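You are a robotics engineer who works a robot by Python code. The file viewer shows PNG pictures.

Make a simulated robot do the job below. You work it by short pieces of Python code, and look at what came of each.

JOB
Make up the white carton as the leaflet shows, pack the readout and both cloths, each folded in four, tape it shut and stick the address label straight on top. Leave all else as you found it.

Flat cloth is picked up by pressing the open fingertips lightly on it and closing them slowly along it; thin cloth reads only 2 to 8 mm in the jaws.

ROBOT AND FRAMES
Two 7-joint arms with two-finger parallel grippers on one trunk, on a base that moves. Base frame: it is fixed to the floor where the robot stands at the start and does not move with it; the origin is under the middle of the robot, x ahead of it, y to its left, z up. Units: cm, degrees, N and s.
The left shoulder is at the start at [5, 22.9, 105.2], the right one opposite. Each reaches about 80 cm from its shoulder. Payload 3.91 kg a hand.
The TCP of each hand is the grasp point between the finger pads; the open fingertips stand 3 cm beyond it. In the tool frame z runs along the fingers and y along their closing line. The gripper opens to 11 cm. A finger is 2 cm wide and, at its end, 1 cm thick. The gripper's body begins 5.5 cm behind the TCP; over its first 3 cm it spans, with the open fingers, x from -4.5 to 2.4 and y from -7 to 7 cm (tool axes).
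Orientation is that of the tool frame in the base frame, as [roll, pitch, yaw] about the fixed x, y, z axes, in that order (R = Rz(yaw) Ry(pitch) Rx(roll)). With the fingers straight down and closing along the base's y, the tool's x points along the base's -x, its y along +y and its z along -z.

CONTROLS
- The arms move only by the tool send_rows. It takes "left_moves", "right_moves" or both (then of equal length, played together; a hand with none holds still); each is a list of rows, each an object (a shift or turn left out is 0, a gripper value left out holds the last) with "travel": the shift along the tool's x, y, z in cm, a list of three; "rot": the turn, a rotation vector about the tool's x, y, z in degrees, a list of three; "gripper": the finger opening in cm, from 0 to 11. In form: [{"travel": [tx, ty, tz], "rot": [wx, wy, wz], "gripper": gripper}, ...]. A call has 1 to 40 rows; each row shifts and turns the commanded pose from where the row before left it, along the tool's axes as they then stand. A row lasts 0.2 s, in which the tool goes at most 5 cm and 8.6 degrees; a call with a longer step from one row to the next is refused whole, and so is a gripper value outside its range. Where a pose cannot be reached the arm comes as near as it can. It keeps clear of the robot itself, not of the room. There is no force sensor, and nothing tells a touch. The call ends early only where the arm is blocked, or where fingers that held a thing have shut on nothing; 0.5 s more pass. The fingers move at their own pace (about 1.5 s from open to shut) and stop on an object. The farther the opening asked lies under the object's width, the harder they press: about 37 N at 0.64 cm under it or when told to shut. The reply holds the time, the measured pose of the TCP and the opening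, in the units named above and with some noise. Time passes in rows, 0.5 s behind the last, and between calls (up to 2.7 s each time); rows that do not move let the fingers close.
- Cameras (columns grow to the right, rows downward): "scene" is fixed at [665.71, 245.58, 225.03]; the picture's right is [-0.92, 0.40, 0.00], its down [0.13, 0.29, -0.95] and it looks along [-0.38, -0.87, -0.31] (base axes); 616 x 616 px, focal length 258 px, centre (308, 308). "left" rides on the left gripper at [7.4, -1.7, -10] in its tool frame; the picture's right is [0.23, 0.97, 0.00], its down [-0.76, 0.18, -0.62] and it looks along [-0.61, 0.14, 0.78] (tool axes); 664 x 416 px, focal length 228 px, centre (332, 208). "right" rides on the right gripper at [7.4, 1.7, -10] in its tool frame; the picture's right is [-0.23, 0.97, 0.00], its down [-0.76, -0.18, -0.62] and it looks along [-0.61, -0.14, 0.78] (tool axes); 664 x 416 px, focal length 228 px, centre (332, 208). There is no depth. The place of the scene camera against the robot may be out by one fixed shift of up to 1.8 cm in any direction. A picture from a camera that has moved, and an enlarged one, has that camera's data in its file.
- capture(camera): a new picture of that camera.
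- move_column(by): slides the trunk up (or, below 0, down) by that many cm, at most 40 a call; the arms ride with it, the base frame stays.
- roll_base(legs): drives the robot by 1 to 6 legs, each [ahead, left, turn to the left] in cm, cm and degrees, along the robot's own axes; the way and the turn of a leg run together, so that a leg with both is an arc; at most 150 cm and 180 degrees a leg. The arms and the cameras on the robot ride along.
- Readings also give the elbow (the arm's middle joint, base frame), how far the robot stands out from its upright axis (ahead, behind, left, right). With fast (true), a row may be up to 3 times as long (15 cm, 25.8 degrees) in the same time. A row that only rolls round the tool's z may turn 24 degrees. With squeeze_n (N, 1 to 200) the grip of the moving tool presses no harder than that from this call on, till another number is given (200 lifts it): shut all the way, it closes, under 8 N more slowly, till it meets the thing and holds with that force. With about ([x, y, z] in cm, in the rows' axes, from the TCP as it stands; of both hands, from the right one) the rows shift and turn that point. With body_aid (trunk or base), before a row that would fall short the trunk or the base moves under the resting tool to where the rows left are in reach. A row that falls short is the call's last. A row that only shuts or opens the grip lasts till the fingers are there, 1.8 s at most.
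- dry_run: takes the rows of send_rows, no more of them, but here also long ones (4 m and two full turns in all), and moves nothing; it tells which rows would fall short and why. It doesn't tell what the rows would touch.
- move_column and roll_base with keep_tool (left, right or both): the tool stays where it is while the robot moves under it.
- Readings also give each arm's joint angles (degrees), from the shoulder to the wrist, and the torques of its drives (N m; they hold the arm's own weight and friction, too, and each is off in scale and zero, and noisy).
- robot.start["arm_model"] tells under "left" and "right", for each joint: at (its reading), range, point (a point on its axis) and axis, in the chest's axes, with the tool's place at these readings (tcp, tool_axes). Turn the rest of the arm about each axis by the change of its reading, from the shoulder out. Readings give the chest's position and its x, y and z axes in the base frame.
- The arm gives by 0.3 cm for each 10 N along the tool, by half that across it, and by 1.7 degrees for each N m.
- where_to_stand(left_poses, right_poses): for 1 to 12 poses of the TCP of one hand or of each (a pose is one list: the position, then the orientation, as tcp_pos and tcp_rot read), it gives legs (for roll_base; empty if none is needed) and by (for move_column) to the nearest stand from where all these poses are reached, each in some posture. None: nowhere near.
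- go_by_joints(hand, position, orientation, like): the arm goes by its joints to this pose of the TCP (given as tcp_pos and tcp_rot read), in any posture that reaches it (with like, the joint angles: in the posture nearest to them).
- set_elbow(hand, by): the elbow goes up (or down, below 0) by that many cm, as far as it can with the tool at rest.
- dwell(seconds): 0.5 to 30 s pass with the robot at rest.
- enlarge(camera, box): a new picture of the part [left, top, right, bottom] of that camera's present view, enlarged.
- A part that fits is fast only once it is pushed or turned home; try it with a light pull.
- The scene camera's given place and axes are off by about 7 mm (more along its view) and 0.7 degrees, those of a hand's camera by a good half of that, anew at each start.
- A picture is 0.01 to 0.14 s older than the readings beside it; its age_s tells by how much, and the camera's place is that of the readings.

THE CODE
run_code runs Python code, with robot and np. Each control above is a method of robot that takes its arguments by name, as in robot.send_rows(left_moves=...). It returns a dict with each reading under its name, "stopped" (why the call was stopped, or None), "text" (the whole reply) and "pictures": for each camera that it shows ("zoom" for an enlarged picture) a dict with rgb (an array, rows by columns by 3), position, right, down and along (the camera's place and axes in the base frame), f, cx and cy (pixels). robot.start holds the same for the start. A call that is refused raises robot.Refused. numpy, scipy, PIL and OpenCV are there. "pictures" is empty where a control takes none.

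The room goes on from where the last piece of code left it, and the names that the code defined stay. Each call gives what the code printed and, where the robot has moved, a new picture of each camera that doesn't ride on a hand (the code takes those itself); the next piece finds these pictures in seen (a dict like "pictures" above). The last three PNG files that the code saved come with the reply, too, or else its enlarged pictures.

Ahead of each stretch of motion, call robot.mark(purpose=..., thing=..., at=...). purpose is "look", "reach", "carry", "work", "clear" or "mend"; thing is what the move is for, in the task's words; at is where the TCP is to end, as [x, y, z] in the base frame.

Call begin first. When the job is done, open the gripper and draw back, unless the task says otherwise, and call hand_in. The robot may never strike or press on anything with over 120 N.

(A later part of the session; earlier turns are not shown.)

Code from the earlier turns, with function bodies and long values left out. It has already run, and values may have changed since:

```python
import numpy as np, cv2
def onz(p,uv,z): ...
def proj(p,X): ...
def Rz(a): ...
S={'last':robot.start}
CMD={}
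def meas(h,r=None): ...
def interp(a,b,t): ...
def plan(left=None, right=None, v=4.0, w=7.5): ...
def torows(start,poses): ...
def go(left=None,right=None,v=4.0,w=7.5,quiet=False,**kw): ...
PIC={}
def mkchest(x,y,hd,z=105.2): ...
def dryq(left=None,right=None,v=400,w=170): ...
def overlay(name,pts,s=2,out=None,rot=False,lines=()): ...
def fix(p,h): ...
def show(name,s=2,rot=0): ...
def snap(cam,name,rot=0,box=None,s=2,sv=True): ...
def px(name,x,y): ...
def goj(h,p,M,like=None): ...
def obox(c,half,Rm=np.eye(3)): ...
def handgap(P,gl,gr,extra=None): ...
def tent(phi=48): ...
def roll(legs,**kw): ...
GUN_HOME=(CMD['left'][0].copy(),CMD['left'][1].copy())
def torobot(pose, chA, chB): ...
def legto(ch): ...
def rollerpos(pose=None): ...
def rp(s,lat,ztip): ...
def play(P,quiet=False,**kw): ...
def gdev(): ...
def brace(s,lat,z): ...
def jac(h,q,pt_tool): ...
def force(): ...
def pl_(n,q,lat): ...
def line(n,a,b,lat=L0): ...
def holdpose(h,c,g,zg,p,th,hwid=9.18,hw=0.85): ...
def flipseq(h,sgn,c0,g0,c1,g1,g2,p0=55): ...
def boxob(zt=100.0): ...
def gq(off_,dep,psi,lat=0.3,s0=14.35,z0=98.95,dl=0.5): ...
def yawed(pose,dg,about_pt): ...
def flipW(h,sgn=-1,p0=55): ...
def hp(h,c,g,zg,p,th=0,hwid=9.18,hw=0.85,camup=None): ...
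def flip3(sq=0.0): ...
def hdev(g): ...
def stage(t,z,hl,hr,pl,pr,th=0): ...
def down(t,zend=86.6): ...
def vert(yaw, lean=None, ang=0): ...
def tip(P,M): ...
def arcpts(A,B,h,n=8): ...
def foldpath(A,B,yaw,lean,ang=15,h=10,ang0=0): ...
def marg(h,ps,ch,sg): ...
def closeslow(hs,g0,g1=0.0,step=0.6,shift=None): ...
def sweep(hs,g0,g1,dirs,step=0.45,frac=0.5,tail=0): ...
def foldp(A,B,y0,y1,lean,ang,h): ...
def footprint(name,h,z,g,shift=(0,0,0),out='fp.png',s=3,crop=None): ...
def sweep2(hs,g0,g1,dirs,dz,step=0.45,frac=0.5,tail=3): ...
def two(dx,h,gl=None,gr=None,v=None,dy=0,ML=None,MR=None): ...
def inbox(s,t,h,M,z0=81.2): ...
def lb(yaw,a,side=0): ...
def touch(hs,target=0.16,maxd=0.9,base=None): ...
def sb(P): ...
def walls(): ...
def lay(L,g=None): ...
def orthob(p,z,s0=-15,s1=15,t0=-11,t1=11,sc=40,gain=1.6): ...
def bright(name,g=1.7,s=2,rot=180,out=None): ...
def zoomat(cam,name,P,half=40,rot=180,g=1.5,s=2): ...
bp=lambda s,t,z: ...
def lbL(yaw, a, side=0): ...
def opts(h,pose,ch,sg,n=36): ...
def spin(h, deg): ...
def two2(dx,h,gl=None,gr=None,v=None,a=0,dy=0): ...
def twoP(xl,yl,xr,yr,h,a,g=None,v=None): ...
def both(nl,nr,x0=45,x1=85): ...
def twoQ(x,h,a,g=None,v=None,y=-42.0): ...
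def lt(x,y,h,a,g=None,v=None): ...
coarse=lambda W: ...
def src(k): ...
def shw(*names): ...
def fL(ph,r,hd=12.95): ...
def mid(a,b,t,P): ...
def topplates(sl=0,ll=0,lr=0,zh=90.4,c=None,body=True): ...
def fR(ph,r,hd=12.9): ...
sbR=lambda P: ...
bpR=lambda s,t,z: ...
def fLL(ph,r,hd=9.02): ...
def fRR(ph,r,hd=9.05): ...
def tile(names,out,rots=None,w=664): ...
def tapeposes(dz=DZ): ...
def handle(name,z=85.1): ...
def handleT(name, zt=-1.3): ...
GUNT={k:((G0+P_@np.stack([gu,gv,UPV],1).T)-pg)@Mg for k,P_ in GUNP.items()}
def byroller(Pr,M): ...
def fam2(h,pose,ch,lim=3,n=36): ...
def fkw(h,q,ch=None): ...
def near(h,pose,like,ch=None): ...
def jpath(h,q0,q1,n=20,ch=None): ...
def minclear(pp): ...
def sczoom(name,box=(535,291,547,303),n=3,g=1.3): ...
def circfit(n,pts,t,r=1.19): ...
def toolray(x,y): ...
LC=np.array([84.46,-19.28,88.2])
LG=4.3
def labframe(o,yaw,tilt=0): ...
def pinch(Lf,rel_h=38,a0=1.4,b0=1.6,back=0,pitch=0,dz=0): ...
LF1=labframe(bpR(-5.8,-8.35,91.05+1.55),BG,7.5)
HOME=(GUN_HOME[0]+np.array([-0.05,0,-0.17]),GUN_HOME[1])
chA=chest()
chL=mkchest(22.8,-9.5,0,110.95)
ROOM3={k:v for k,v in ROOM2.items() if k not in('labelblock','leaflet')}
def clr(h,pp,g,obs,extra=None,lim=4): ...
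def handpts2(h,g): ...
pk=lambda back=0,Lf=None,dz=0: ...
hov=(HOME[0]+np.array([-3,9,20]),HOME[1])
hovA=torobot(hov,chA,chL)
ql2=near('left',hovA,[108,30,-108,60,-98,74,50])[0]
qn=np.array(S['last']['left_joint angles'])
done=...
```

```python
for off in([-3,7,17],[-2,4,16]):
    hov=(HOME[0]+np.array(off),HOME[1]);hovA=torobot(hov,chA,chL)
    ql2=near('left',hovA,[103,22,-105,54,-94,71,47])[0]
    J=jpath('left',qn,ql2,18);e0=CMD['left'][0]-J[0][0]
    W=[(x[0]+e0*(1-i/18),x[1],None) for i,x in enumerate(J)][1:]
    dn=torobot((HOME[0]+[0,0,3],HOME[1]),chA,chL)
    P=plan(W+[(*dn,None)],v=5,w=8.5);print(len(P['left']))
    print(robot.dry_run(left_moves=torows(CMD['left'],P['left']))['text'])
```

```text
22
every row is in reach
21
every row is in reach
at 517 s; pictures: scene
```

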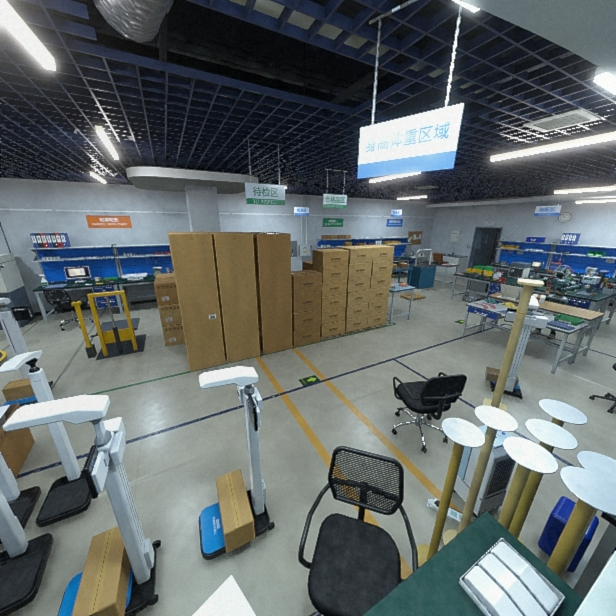

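```python
def jrows(h,q1,n):
    q0=np.array(S['last'][h+'_joint angles']);J=jpath(h,q0,q1,n);e0=CMD[h][0]-J[0][0]
    return [(x[0]+e0*(1-i/n),x[1],None) for i,x in enumerate(J)][1:]
hov=(HOME[0]+np.array([-2,5,16]),HOME[1]);hovA=torobot(hov,chA,chL)
ql2=near('left',hovA,[103,22,-105,54,-94,71,47])[0];WL=jrows('left',ql2,18)
q=pk(10);rdy=(q[0]+np.array([0,-4,4]),q[1]);rdyA=torobot(rdy,chA,chL)
qr2,E2,m2=near('right',rdyA,[88,58,-122,104,88,34,-97]);print(qr2.round(),E2.round(),m2);WR=jrows('right',qr2,18)
P=plan(WL,WR,v=5,w=8.5);print(len(P['left']))
clr('left',P['left'],2.2,ROOM3,GUNT,6);clr('right',P['right'],2.4,ROOM3,None,6);handgap(P,2.2,2.4,GUNT)
ext=[torobot(x,chA,chL)+(None,) for x in(pk(6),pk(0),(pk(0)[0]+[0,0,6],pk(0)[1]),(pk(0,LF1)[0]+[0,0,2],pk(0,LF1)[1]),pk(0,LF1))]
P2=plan(None,WR+ext,v=400,w=170)
print(robot.dry_run(right_moves=torows(CMD['right'],P2['right']))['text'])
print(robot.dry_run(**{h+'_moves':torows(CMD[h],P[h]) for h in P})['text'])
pr=[torobot(WR[-1][:2],mkchest(*(np.array([16.58,-7.62,0])*(1-t)+np.array([22.8,-9.5,0])*t),110.95),chA) for t in np.linspace(0,1,6)];clr('right',pr,2.4,ROOM3,None,6)
```

```text
[  91.   64. -125.  108.   91.   32. -101.] [ 37. -58. 110.] 21.524091777542054
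18
left {'roll-box': (5.9, 17)} of 18
right {'finger-label': (5.8, 8), 'finger-leaflet': (5.5, 8), 'finger-box': (4.5, 13), 'body-box': (5.0, 13)} of 18
hand to hand (18.8, 0)
every row is in reach
every row is in reach
right {'finger-box': (5.6, 0), 'body-box': (5.0, 0)} of 6
at 517 s; pictures: scene
```

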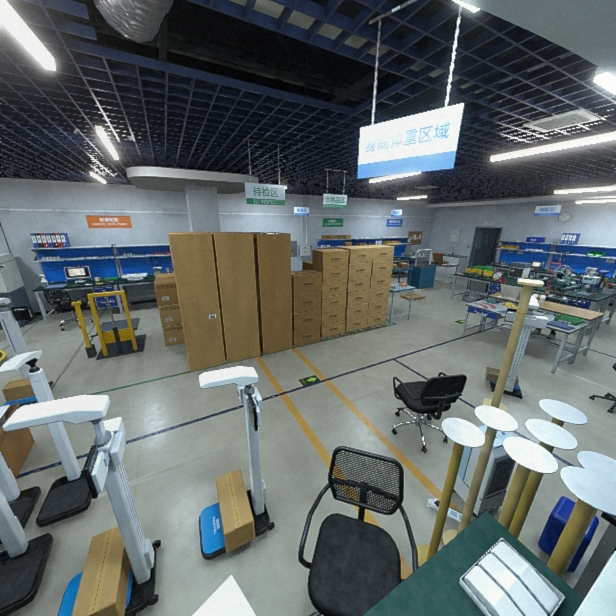

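```python
robot.mark(purpose='carry',thing='tape gun, back to its place',at=[float(x) for x in HOME[0]])
ok=play(P)
if ok and S['last']['right_elbow'][2]>98 and S['last']['left_elbow'][2]>100:
    roll([legto(chL)])
snap('left','l32',0);handleT('l32');snap('right','r32',rot=90,s=1.5)
```

```text
left [86.64 12.   99.78] [-180.  -27.   14.] open 2.18 | off cmd [ 0.1   0.12 -0.01] 0.3 | q [107.7, 15.5, -120.3, 48.9, -79.9, 63.6, 46.6] elbow [50.7, 21.9, 119.22]
right [ 69.65 -28.53  92.69] [-91.9  -0.2 -49.5] open 2.44 | off cmd [ 0.04 -0.06 -0.01] 0.3 | q [16.3, 53.6, -28.9, 107.3, 118.9, -10.7, -154.7] elbow [28.59, -54.89, 93.09]
t 521.3 base [16.59, -7.47, 0.3] chest [16.58, -7.61, 110.98] stopped None
l32 [(-0.14, 2.12), (-0.11, 2.12), (-0.1, 2.1)] far end 8.73
at 521 s; pictures: scene, l32.png, r32.png
```

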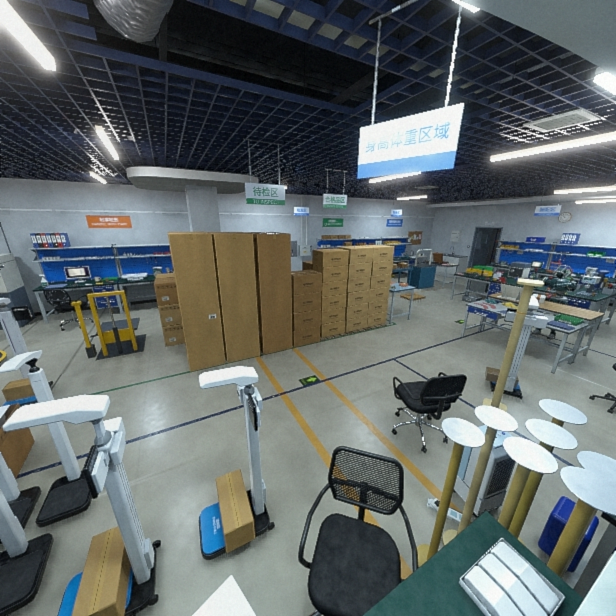

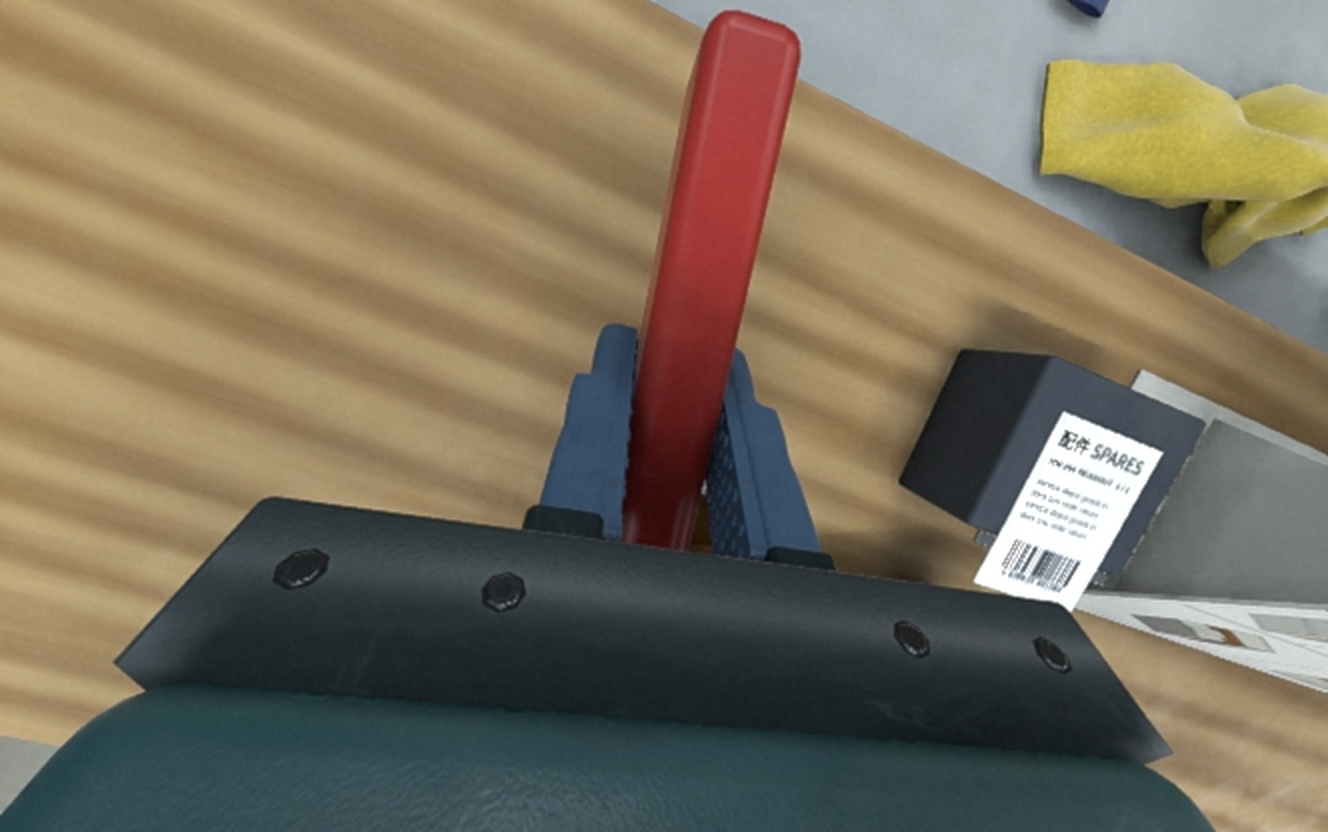

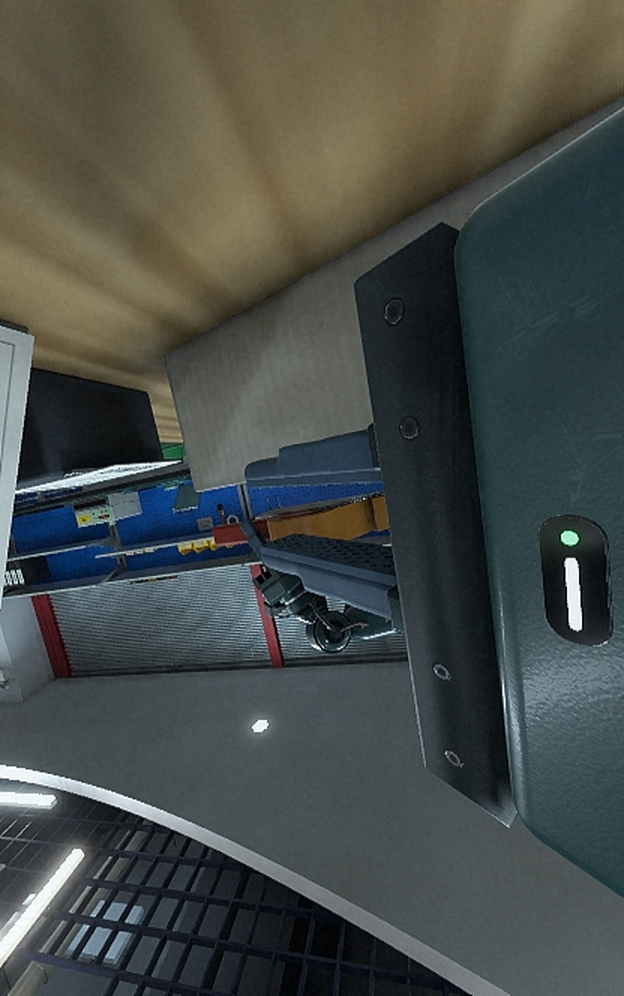

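```python
roll([legto(chL)])
snap('left','l33',0,sv=False)
print('label L',[onz(*px('l32',*q),87.9).round(2) for q in((1064,412),(1163,452),(975,583))])
print('block corner then/now');
show('l33',2,0);snap('right','r33',rot=270,s=1.5)
qn=np.array(S['last']['right_joint angles'])
for bk,off in((8,[0,-2,2]),(8,[0,-3,3]),(10,[0,-4,4])):
    q=pk(bk);tg=(q[0]+np.array(off),q[1]);q2,E2,m2=near('right',tg,[75,52,-108,98,90,30,-100]);J=jpath('right',qn,q2)
    print(bk,off,q2.round(),E2.round(),round(m2),[x[0].round().tolist() for x in J[::5]]);clr('right',J,2.4,ROOM3,None,6)
```

```text
left [92.75 10.09 99.74] [-180.   -27.1   14. ] open 2.18 | off cmd [0. 0. 0.] 0.0 | q [107.7, 15.6, -120.4, 49.1, -80.0, 63.4, 46.8] elbow [56.9, 20.1, 119.29]
right [ 75.81 -30.43  92.64] [-91.9  -0.1 -49.4] open 2.44 | off cmd [0. 0. 0.] 0.0 | q [16.3, 53.5, -28.9, 107.3, 118.9, -10.7, -154.6] elbow [34.7, -56.79, 93.1]
t 522.6 base [22.72, -9.36, 0.0] chest [22.71, -9.53, 110.98] stopped None
label L [array([ 94.78, -11.2 ,  87.9 ]), array([ 95.44, -18.8 ,  87.9 ]), array([ 83.39, -12.18,  87.9 ])]
block corner then/now
8 [0, -2, 2] [  77.   59. -111.  103.   95.   29. -108.] [ 45. -58. 106.] 36 [[76.0, -30.0, 93.0], [77.0, -26.0, 92.0], [77.0, -24.0, 91.0], [78.0, -25.0, 91.0], [77.0, -27.0, 91.0]]
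right {'finger-label': (5.6, 12), 'finger-leaflet': (5.4, 17), 'finger-box': (4.4, 11), 'body-table': (4.4, 19), 'body-box': (3.9, 12), 'cam-table': (6.0, 19)} of 21
8 [0, -3, 3] [  77.   61. -109.  104.   92.   26. -105.] [ 44. -59. 106.] 38 [[76.0, -30.0, 93.0], [77.0, -27.0, 92.0], [77.0, -25.0, 92.0], [78.0, -26.0, 92.0], [77.0, -28.0, 92.0]]
right {'finger-leaflet': (5.8, 15), 'finger-box': (5.2, 11), 'body-table': (5.3, 18), 'body-box': (4.7, 11)} of 21
10 [0, -4, 4] [  84.   65. -117.  107.   89.   28. -101.] [ 42. -60. 109.] 30 [[76.0, -30.0, 93.0], [77.0, -26.0, 93.0], [77.0, -25.0, 92.0], [77.0, -27.0, 92.0], [76.0, -30.0, 93.0]]
right {'finger-box': (5.2, 9), 'body-box': (4.9, 10)} of 21
at 523 s; pictures: scene, l33.png, r33.png
```

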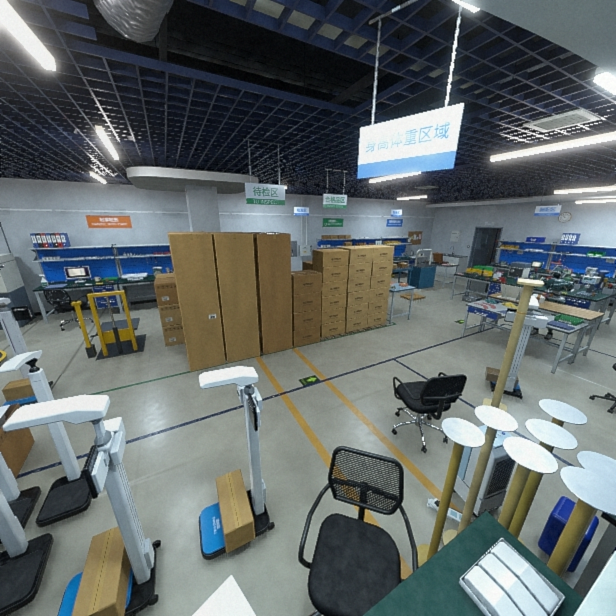

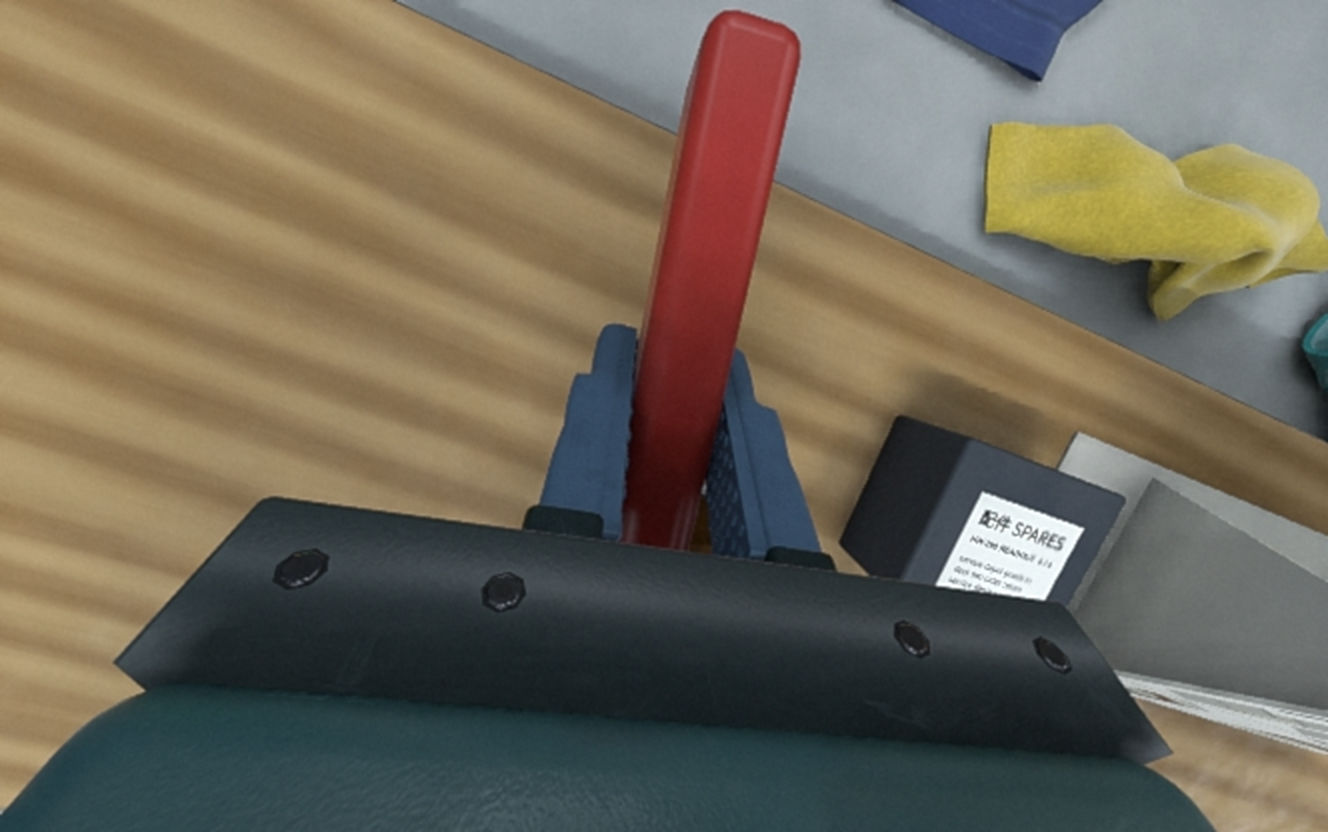

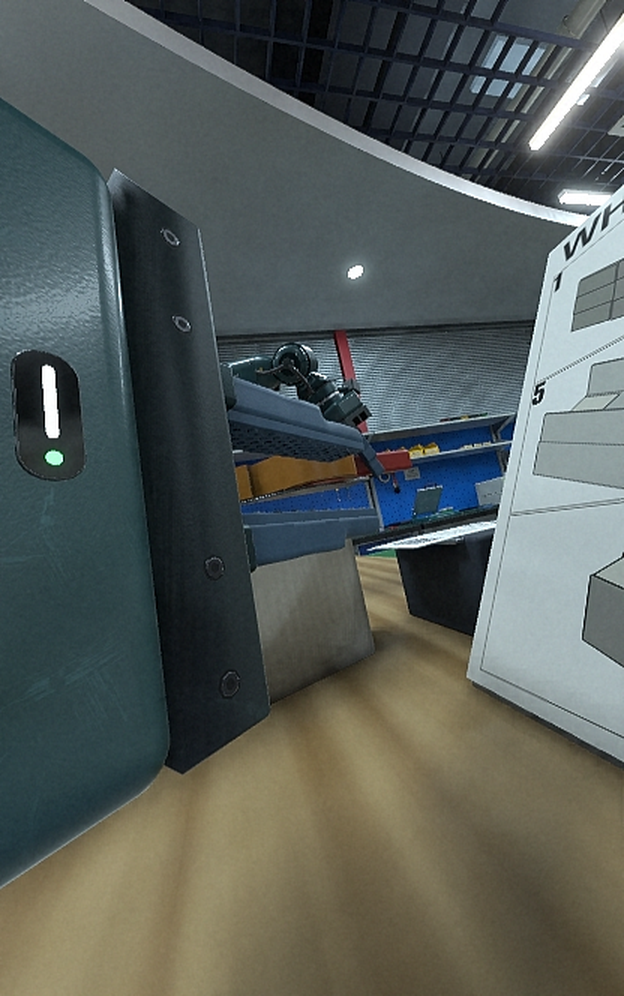

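```python
HOME=(np.array([94.8,5.05,83.72]),GUN_HOME[1])
W=[(HOME[0]+np.array([0,1.2,5]),HOME[1],None),(HOME[0]+[0,0.2,1.0],HOME[1],None,2.0),(*HOME,None,0.8)]
P=plan(W);clr('left',P['left'],2.2,ROOM3,GUNT,3.5)
r=robot.dry_run(left_moves=torows(CMD['left'],P['left']));print(r['text'])
if 'every row' in r['text']:
    play(P);print(S['last']['left_joint torques'])
    snap('left','l34',0);handleT('l34')
```

```text
left {'finger-table': (-0.2, 7), 'roller-table': (-0.3, 7), 'roller-box': (1.7, 7), 'roll-table': (-0.3, 7), 'blade-table': (-0.3, 7), 'blade-box': (2.2, 7), 'plate-table': (-0.6, 7), 'plate-box': (3.3, 7), 'handle-table': (0.5, 7)} of 8
every row is in reach
left [94.7   5.06 83.69] [-179.8  -27.    13.6] open 2.18 | off cmd [-0.1   0.01 -0.03] 0.2 | q [86.3, 0.6, -120.6, 24.9, -82.4, 53.2, 43.8] elbow [58.58, 12.01, 108.02]
right [ 75.82 -30.42  92.67] [-91.9  -0.1 -49.4] open 2.44 | off cmd [0.01 0.01 0.03] 0.0 | q [16.3, 53.5, -28.9, 107.3, 118.9, -10.7, -154.6] elbow [34.81, -56.79, 93.1]
t 525.1 base [22.75, -9.37, 0.0] chest [22.71, -9.51, 110.98] stopped None
[14.98, -0.07, 3.65, -2.11, -0.4, -0.37, 0.13]
l34 [(-0.12, 2.15), (-0.11, 2.12), (-0.1, 2.1)] far end 8.75
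at 525 s; pictures: scene, l34.png
```

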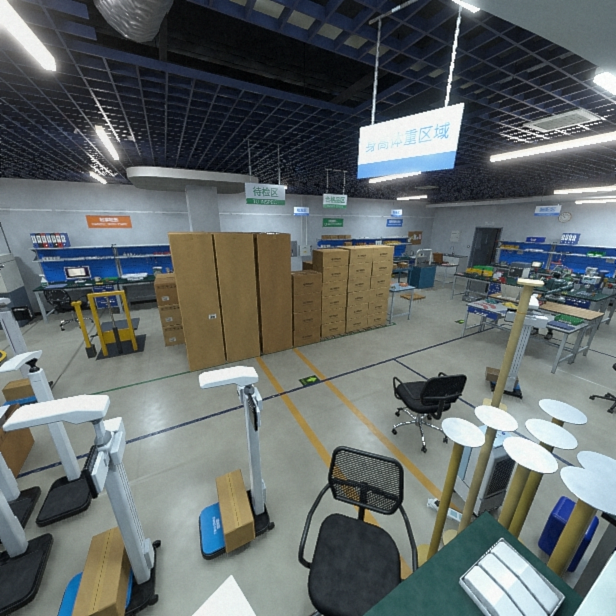

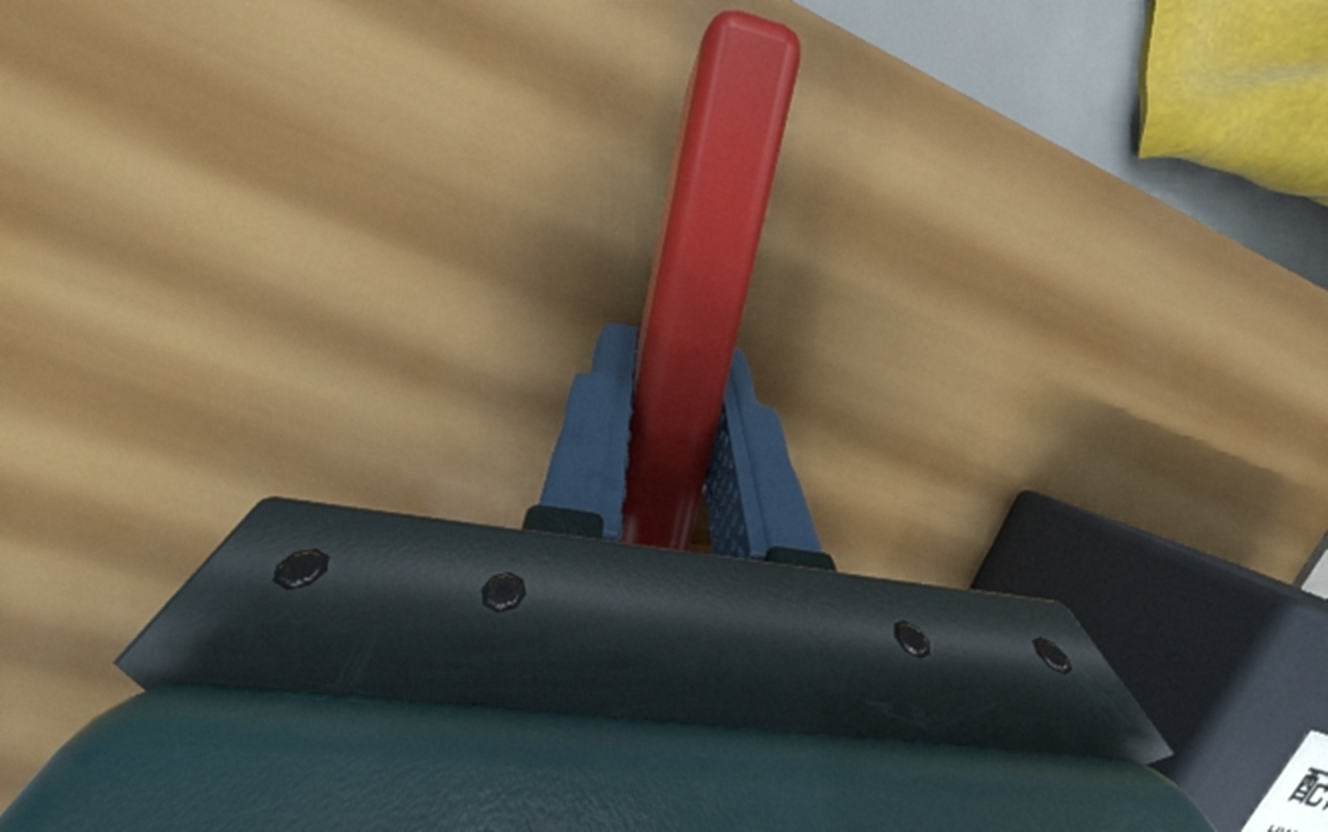

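```python
h0=(HOME[0]-[0,0,0.15],HOME[1])
lookL=tip(bp(10,-3,101),vert(15,195,14))
W=[(*h0,None),(*h0,5.5),(*h0,None),(*h0,None),(*h0,None),(h0[0]+[-1.5,-0.3,6.5],h0[1],None,2.5),(h0[0]+[-7,-3,15],interp(h0,lookL,0.5)[1],0.0),(*lookL,None)]
P=plan(W);clr('left',P['left'][7:],5.5,dict(ROOM3,gun=obox([88.5,4.5,83.6],[16,6,3],Rz(14))),None,3)
r=robot.dry_run(left_moves=torows(CMD['left'],P['left']));print(r['text'])
if 'every row' in r['text']:
    robot.mark(purpose='clear',thing='tape gun',at=[float(x) for x in lookL[0]])
    play(P)
    q=pk(8);tg=(q[0]+np.array([0,-3,3]),q[1]);q2,E2,m2=near('right',tg,[80,61,-112,104,92,28,-104])
    robot.mark(purpose='reach',thing='address label',at=[float(x) for x in pk(0)[0]])
    try: goj('right',*tg,like=q2)
    except robot.Refused as ex: print(ex)
    snap('left','l35',0);snap('right','r35',rot=270,s=1.5)
```

```text
left {'finger-gun': (0.3, 0)} of 10
every row is in reach
left [ 73.95 -11.79 103.94] [-179.7  -14.3   15.1] open 0.0 | off cmd [-0.27 -0.    0.03] 0.5 | q [120.6, 2.6, -112.0, 75.4, -69.2, 78.4, 81.6] elbow [54.81, 12.88, 126.09]
right [ 75.81 -30.42  92.69] [-91.9  -0.1 -49.4] open 2.44 | off cmd [0.   0.01 0.05] 0.0 | q [16.4, 53.6, -29.0, 107.3, 118.9, -10.7, -154.6] elbow [34.81, -56.79, 93.1]
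t 529.4 base [22.75, -9.37, 0.0] chest [22.69, -9.52, 110.96] stopped None
left [ 73.95 -11.75 103.89] [-179.8  -14.3   15. ] open 0.0 | off cmd [-0.27  0.04 -0.02] 0.4 | q [120.6, 2.7, -112.0, 75.5, -69.3, 78.3, 81.5] elbow [54.79, 13.01, 126.12]
right [ 77.43 -28.03  91.6 ] [-92.2   0.2 -49.9] open 2.44 | off cmd [0. 0. 0.] 0.0 | q [75.8, 61.2, -107.4, 104.3, 92.7, 25.6, -105.8] elbow [43.69, -58.71, 106.31]
t 532.2 base [22.75, -9.37, 0.0] chest [22.68, -9.53, 110.94] stopped None
at 532 s; pictures: scene, l35.png, r35.png
```

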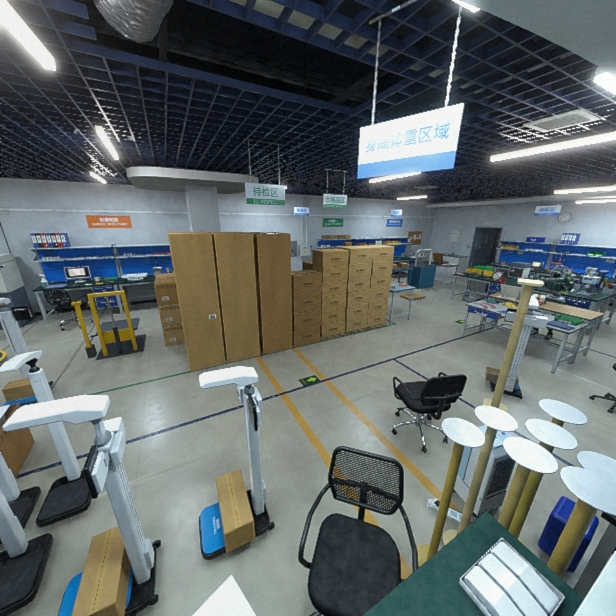

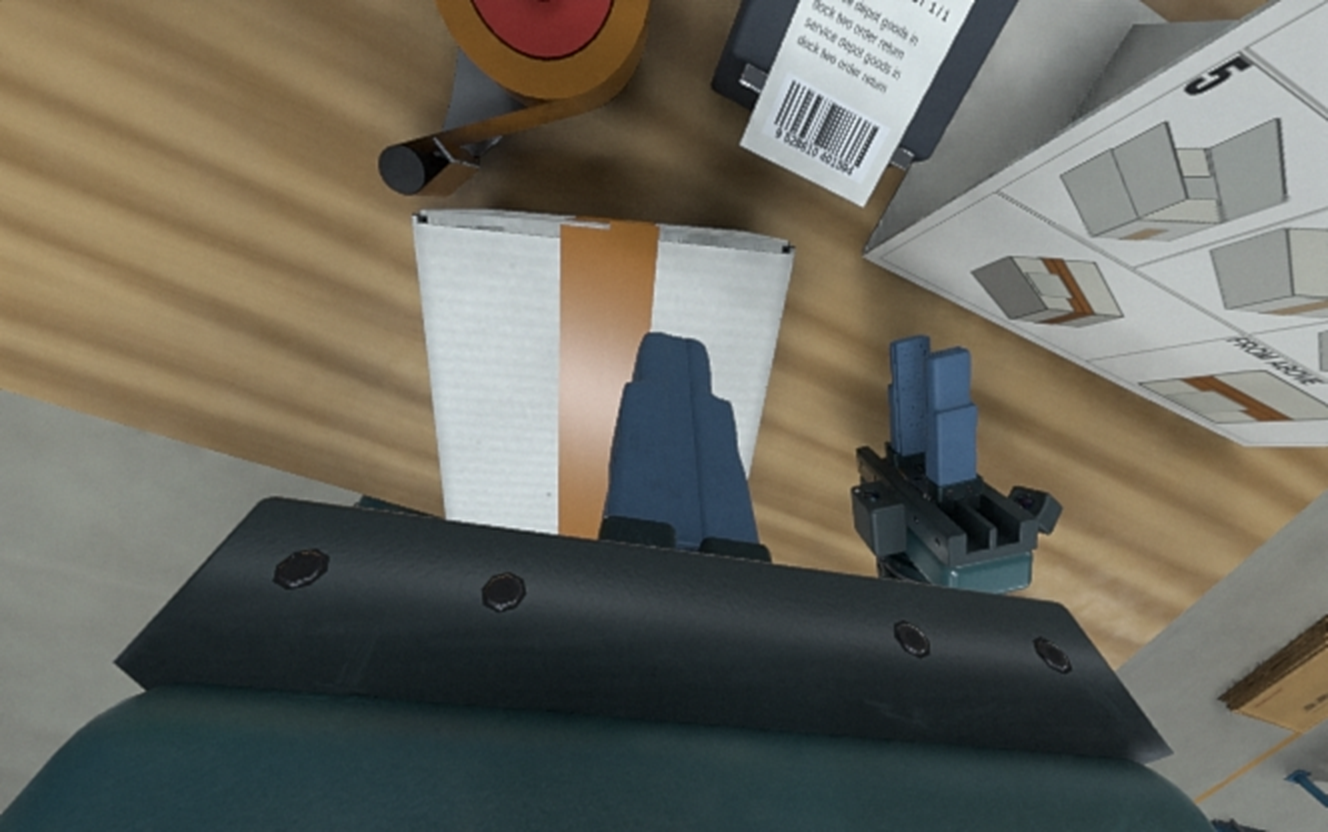

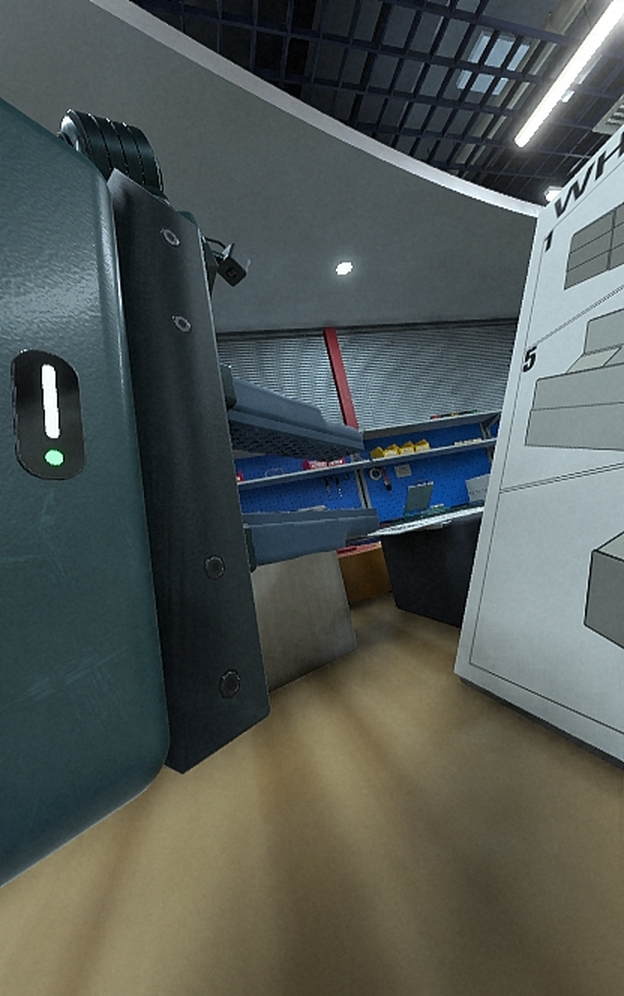

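```python
def tips(g=None,pose=None):
    p,M=pose or meas('right');g=S['last']['right_opening'] if g is None else g
    return {k:p+M@np.array(v) for k,v in dict(upL=(-1,-g/2-1,3),upR=(1,-g/2-1,3),loL=(-1,g/2,3),loR=(1,g/2,3)).items()}
zoomat('left','l36',[82,-23,89],half=75,rot=0,g=1.3)
T=tips();print({k:v.round(2) for k,v in T.items()})
overlay('l36',list(T.values())+[LC,LC+Rz(LG)@[0,7.6,0]],out='o1')
zoomat('right','r36',LC,half=50,rot=270,g=1.3,s=2)
print((proj(PIC['r36'],LC)).round(),PIC['r36']['rgb'].shape)
```

```text
{'upL': array([ 79.15, -25.28,  93.71]), 'upR': array([ 80.44, -26.81,  93.7 ]), 'loL': array([ 79.04, -25.36,  90.27]), 'loR': array([ 80.33, -26.89,  90.26])}
[334. 211.] (416, 664, 3)
at 532 s; pictures: l36.png, o1.png, r36.png
```

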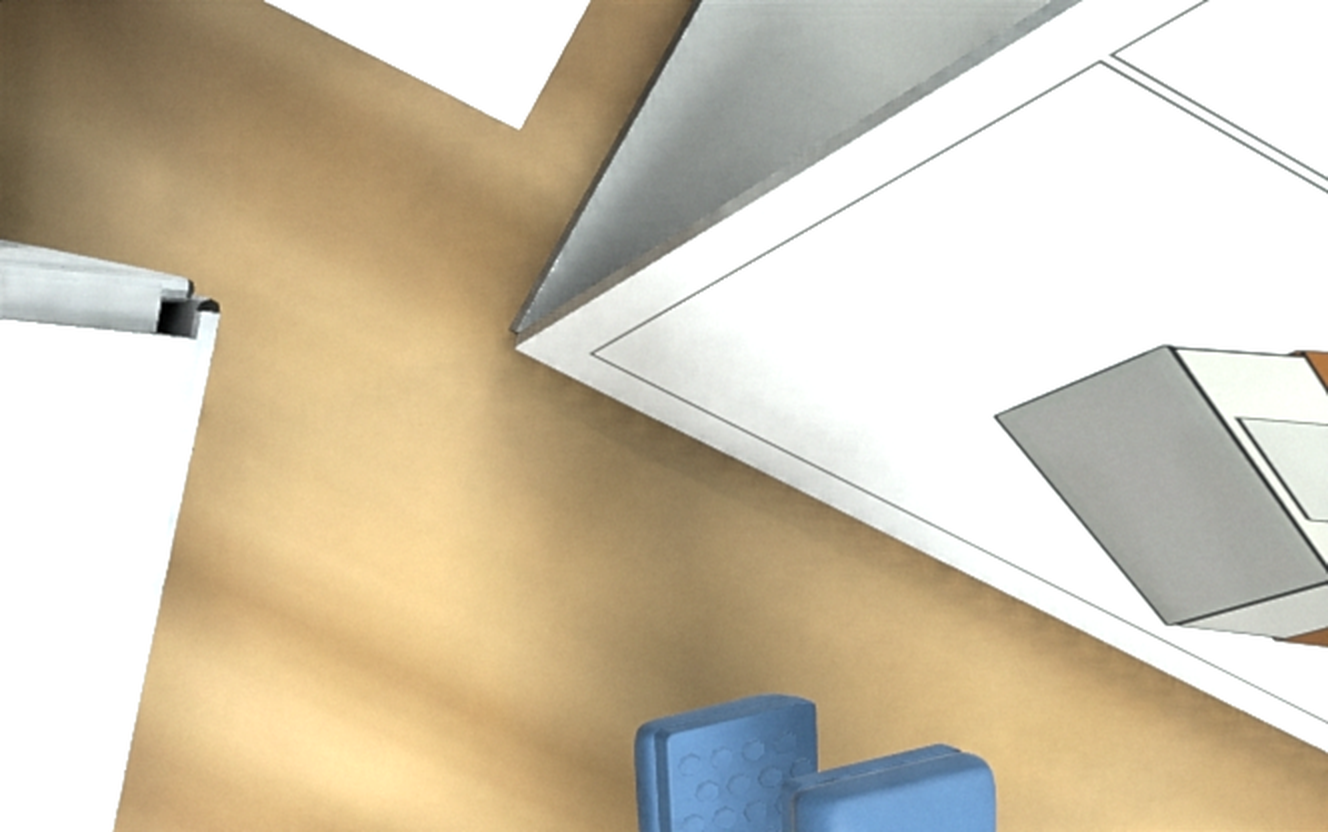

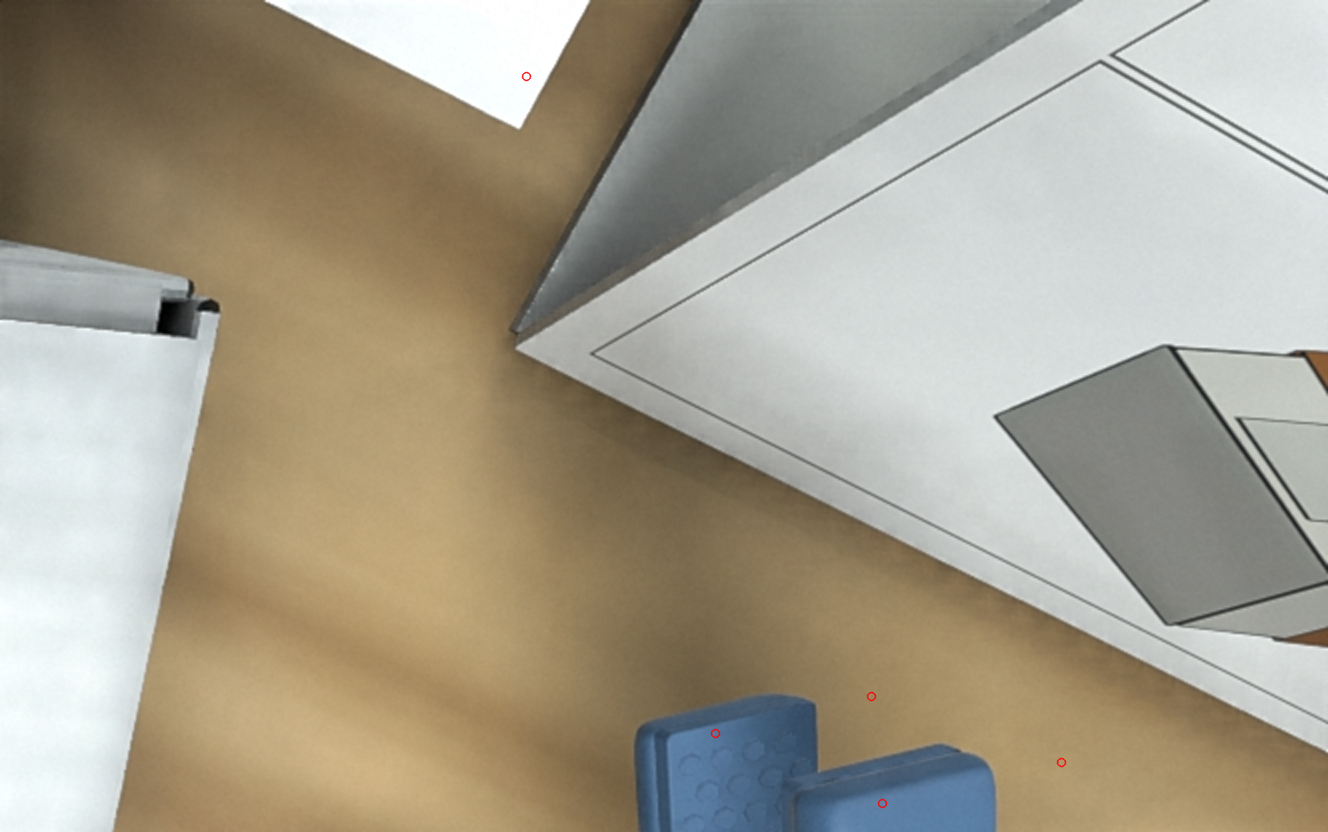

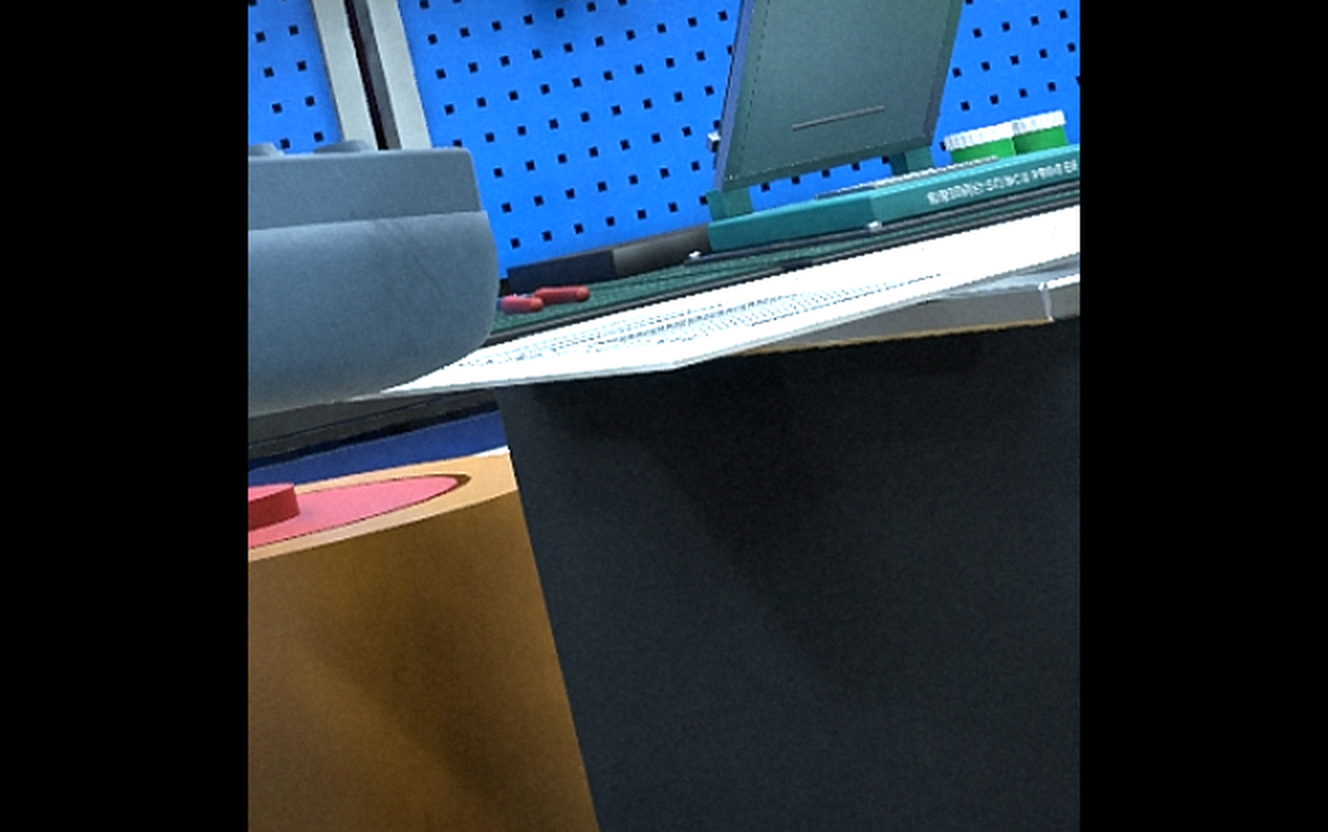

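```python
LC2=LC+np.array([-0.45,-0.35,0.3]);LF0=labframe(LC2,LG)
q6_=pk(6.5);W=[(q6_[0]+[0,-0.5,0.6],q6_[1],None,2.0),(*pk(3.5),None,1.5)]
clr('right',plan(None,W)['right']+[pk(0)],2.4,ROOM3,None,3)
dryq(None,coarse(W)+[(*pk(0),None)])
go(None,W)
zoomat('left','l37',[83,-21,88.5],half=60,rot=0,g=1.0)
T=tips();overlay('l37',list(T.values())+[LC2],out='o1')
p=robot.capture(camera='right')['pictures']['right'];u,v=proj(fix(p,'right'),LC2)
snap('right','r37',rot=270,box=[u-55,v-35,u+55,v+55],s=1.6);print(proj(PIC['r37'],LC2),PIC['r37']['rgb'].shape)
```

```text
right {'finger-block': (1.6, 5), 'finger-label': (0.8, 5), 'body-table': (2.4, 5), 'body-box': (2.3, 5), 'cam-leaflet': (2.1, 5)} of 6
DRY: every row is in reach
left [ 73.96 -11.75 103.9 ] [-179.8  -14.3   15. ] open 0.0 | off cmd [-0.26  0.04 -0.01] 0.4 | q [120.6, 2.7, -112.0, 75.5, -69.3, 78.3, 81.5] elbow [54.79, 13.01, 126.12]
right [ 80.43 -22.41  88.7 ] [-92.1  -0.1 -49.4] open 2.44 | off cmd [ 0.02  0.07 -0.03] 0.3 | q [71.4, 48.8, -104.8, 95.4, 99.5, 27.3, -113.1] elbow [48.22, -54.52, 103.5]
t 533.5 base [22.75, -9.37, 0.0] chest [22.69, -9.53, 110.94] stopped None
[333.13 164.42] (416, 664, 3)
at 534 s; pictures: scene, l37.png, o1.png, r37.png
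```

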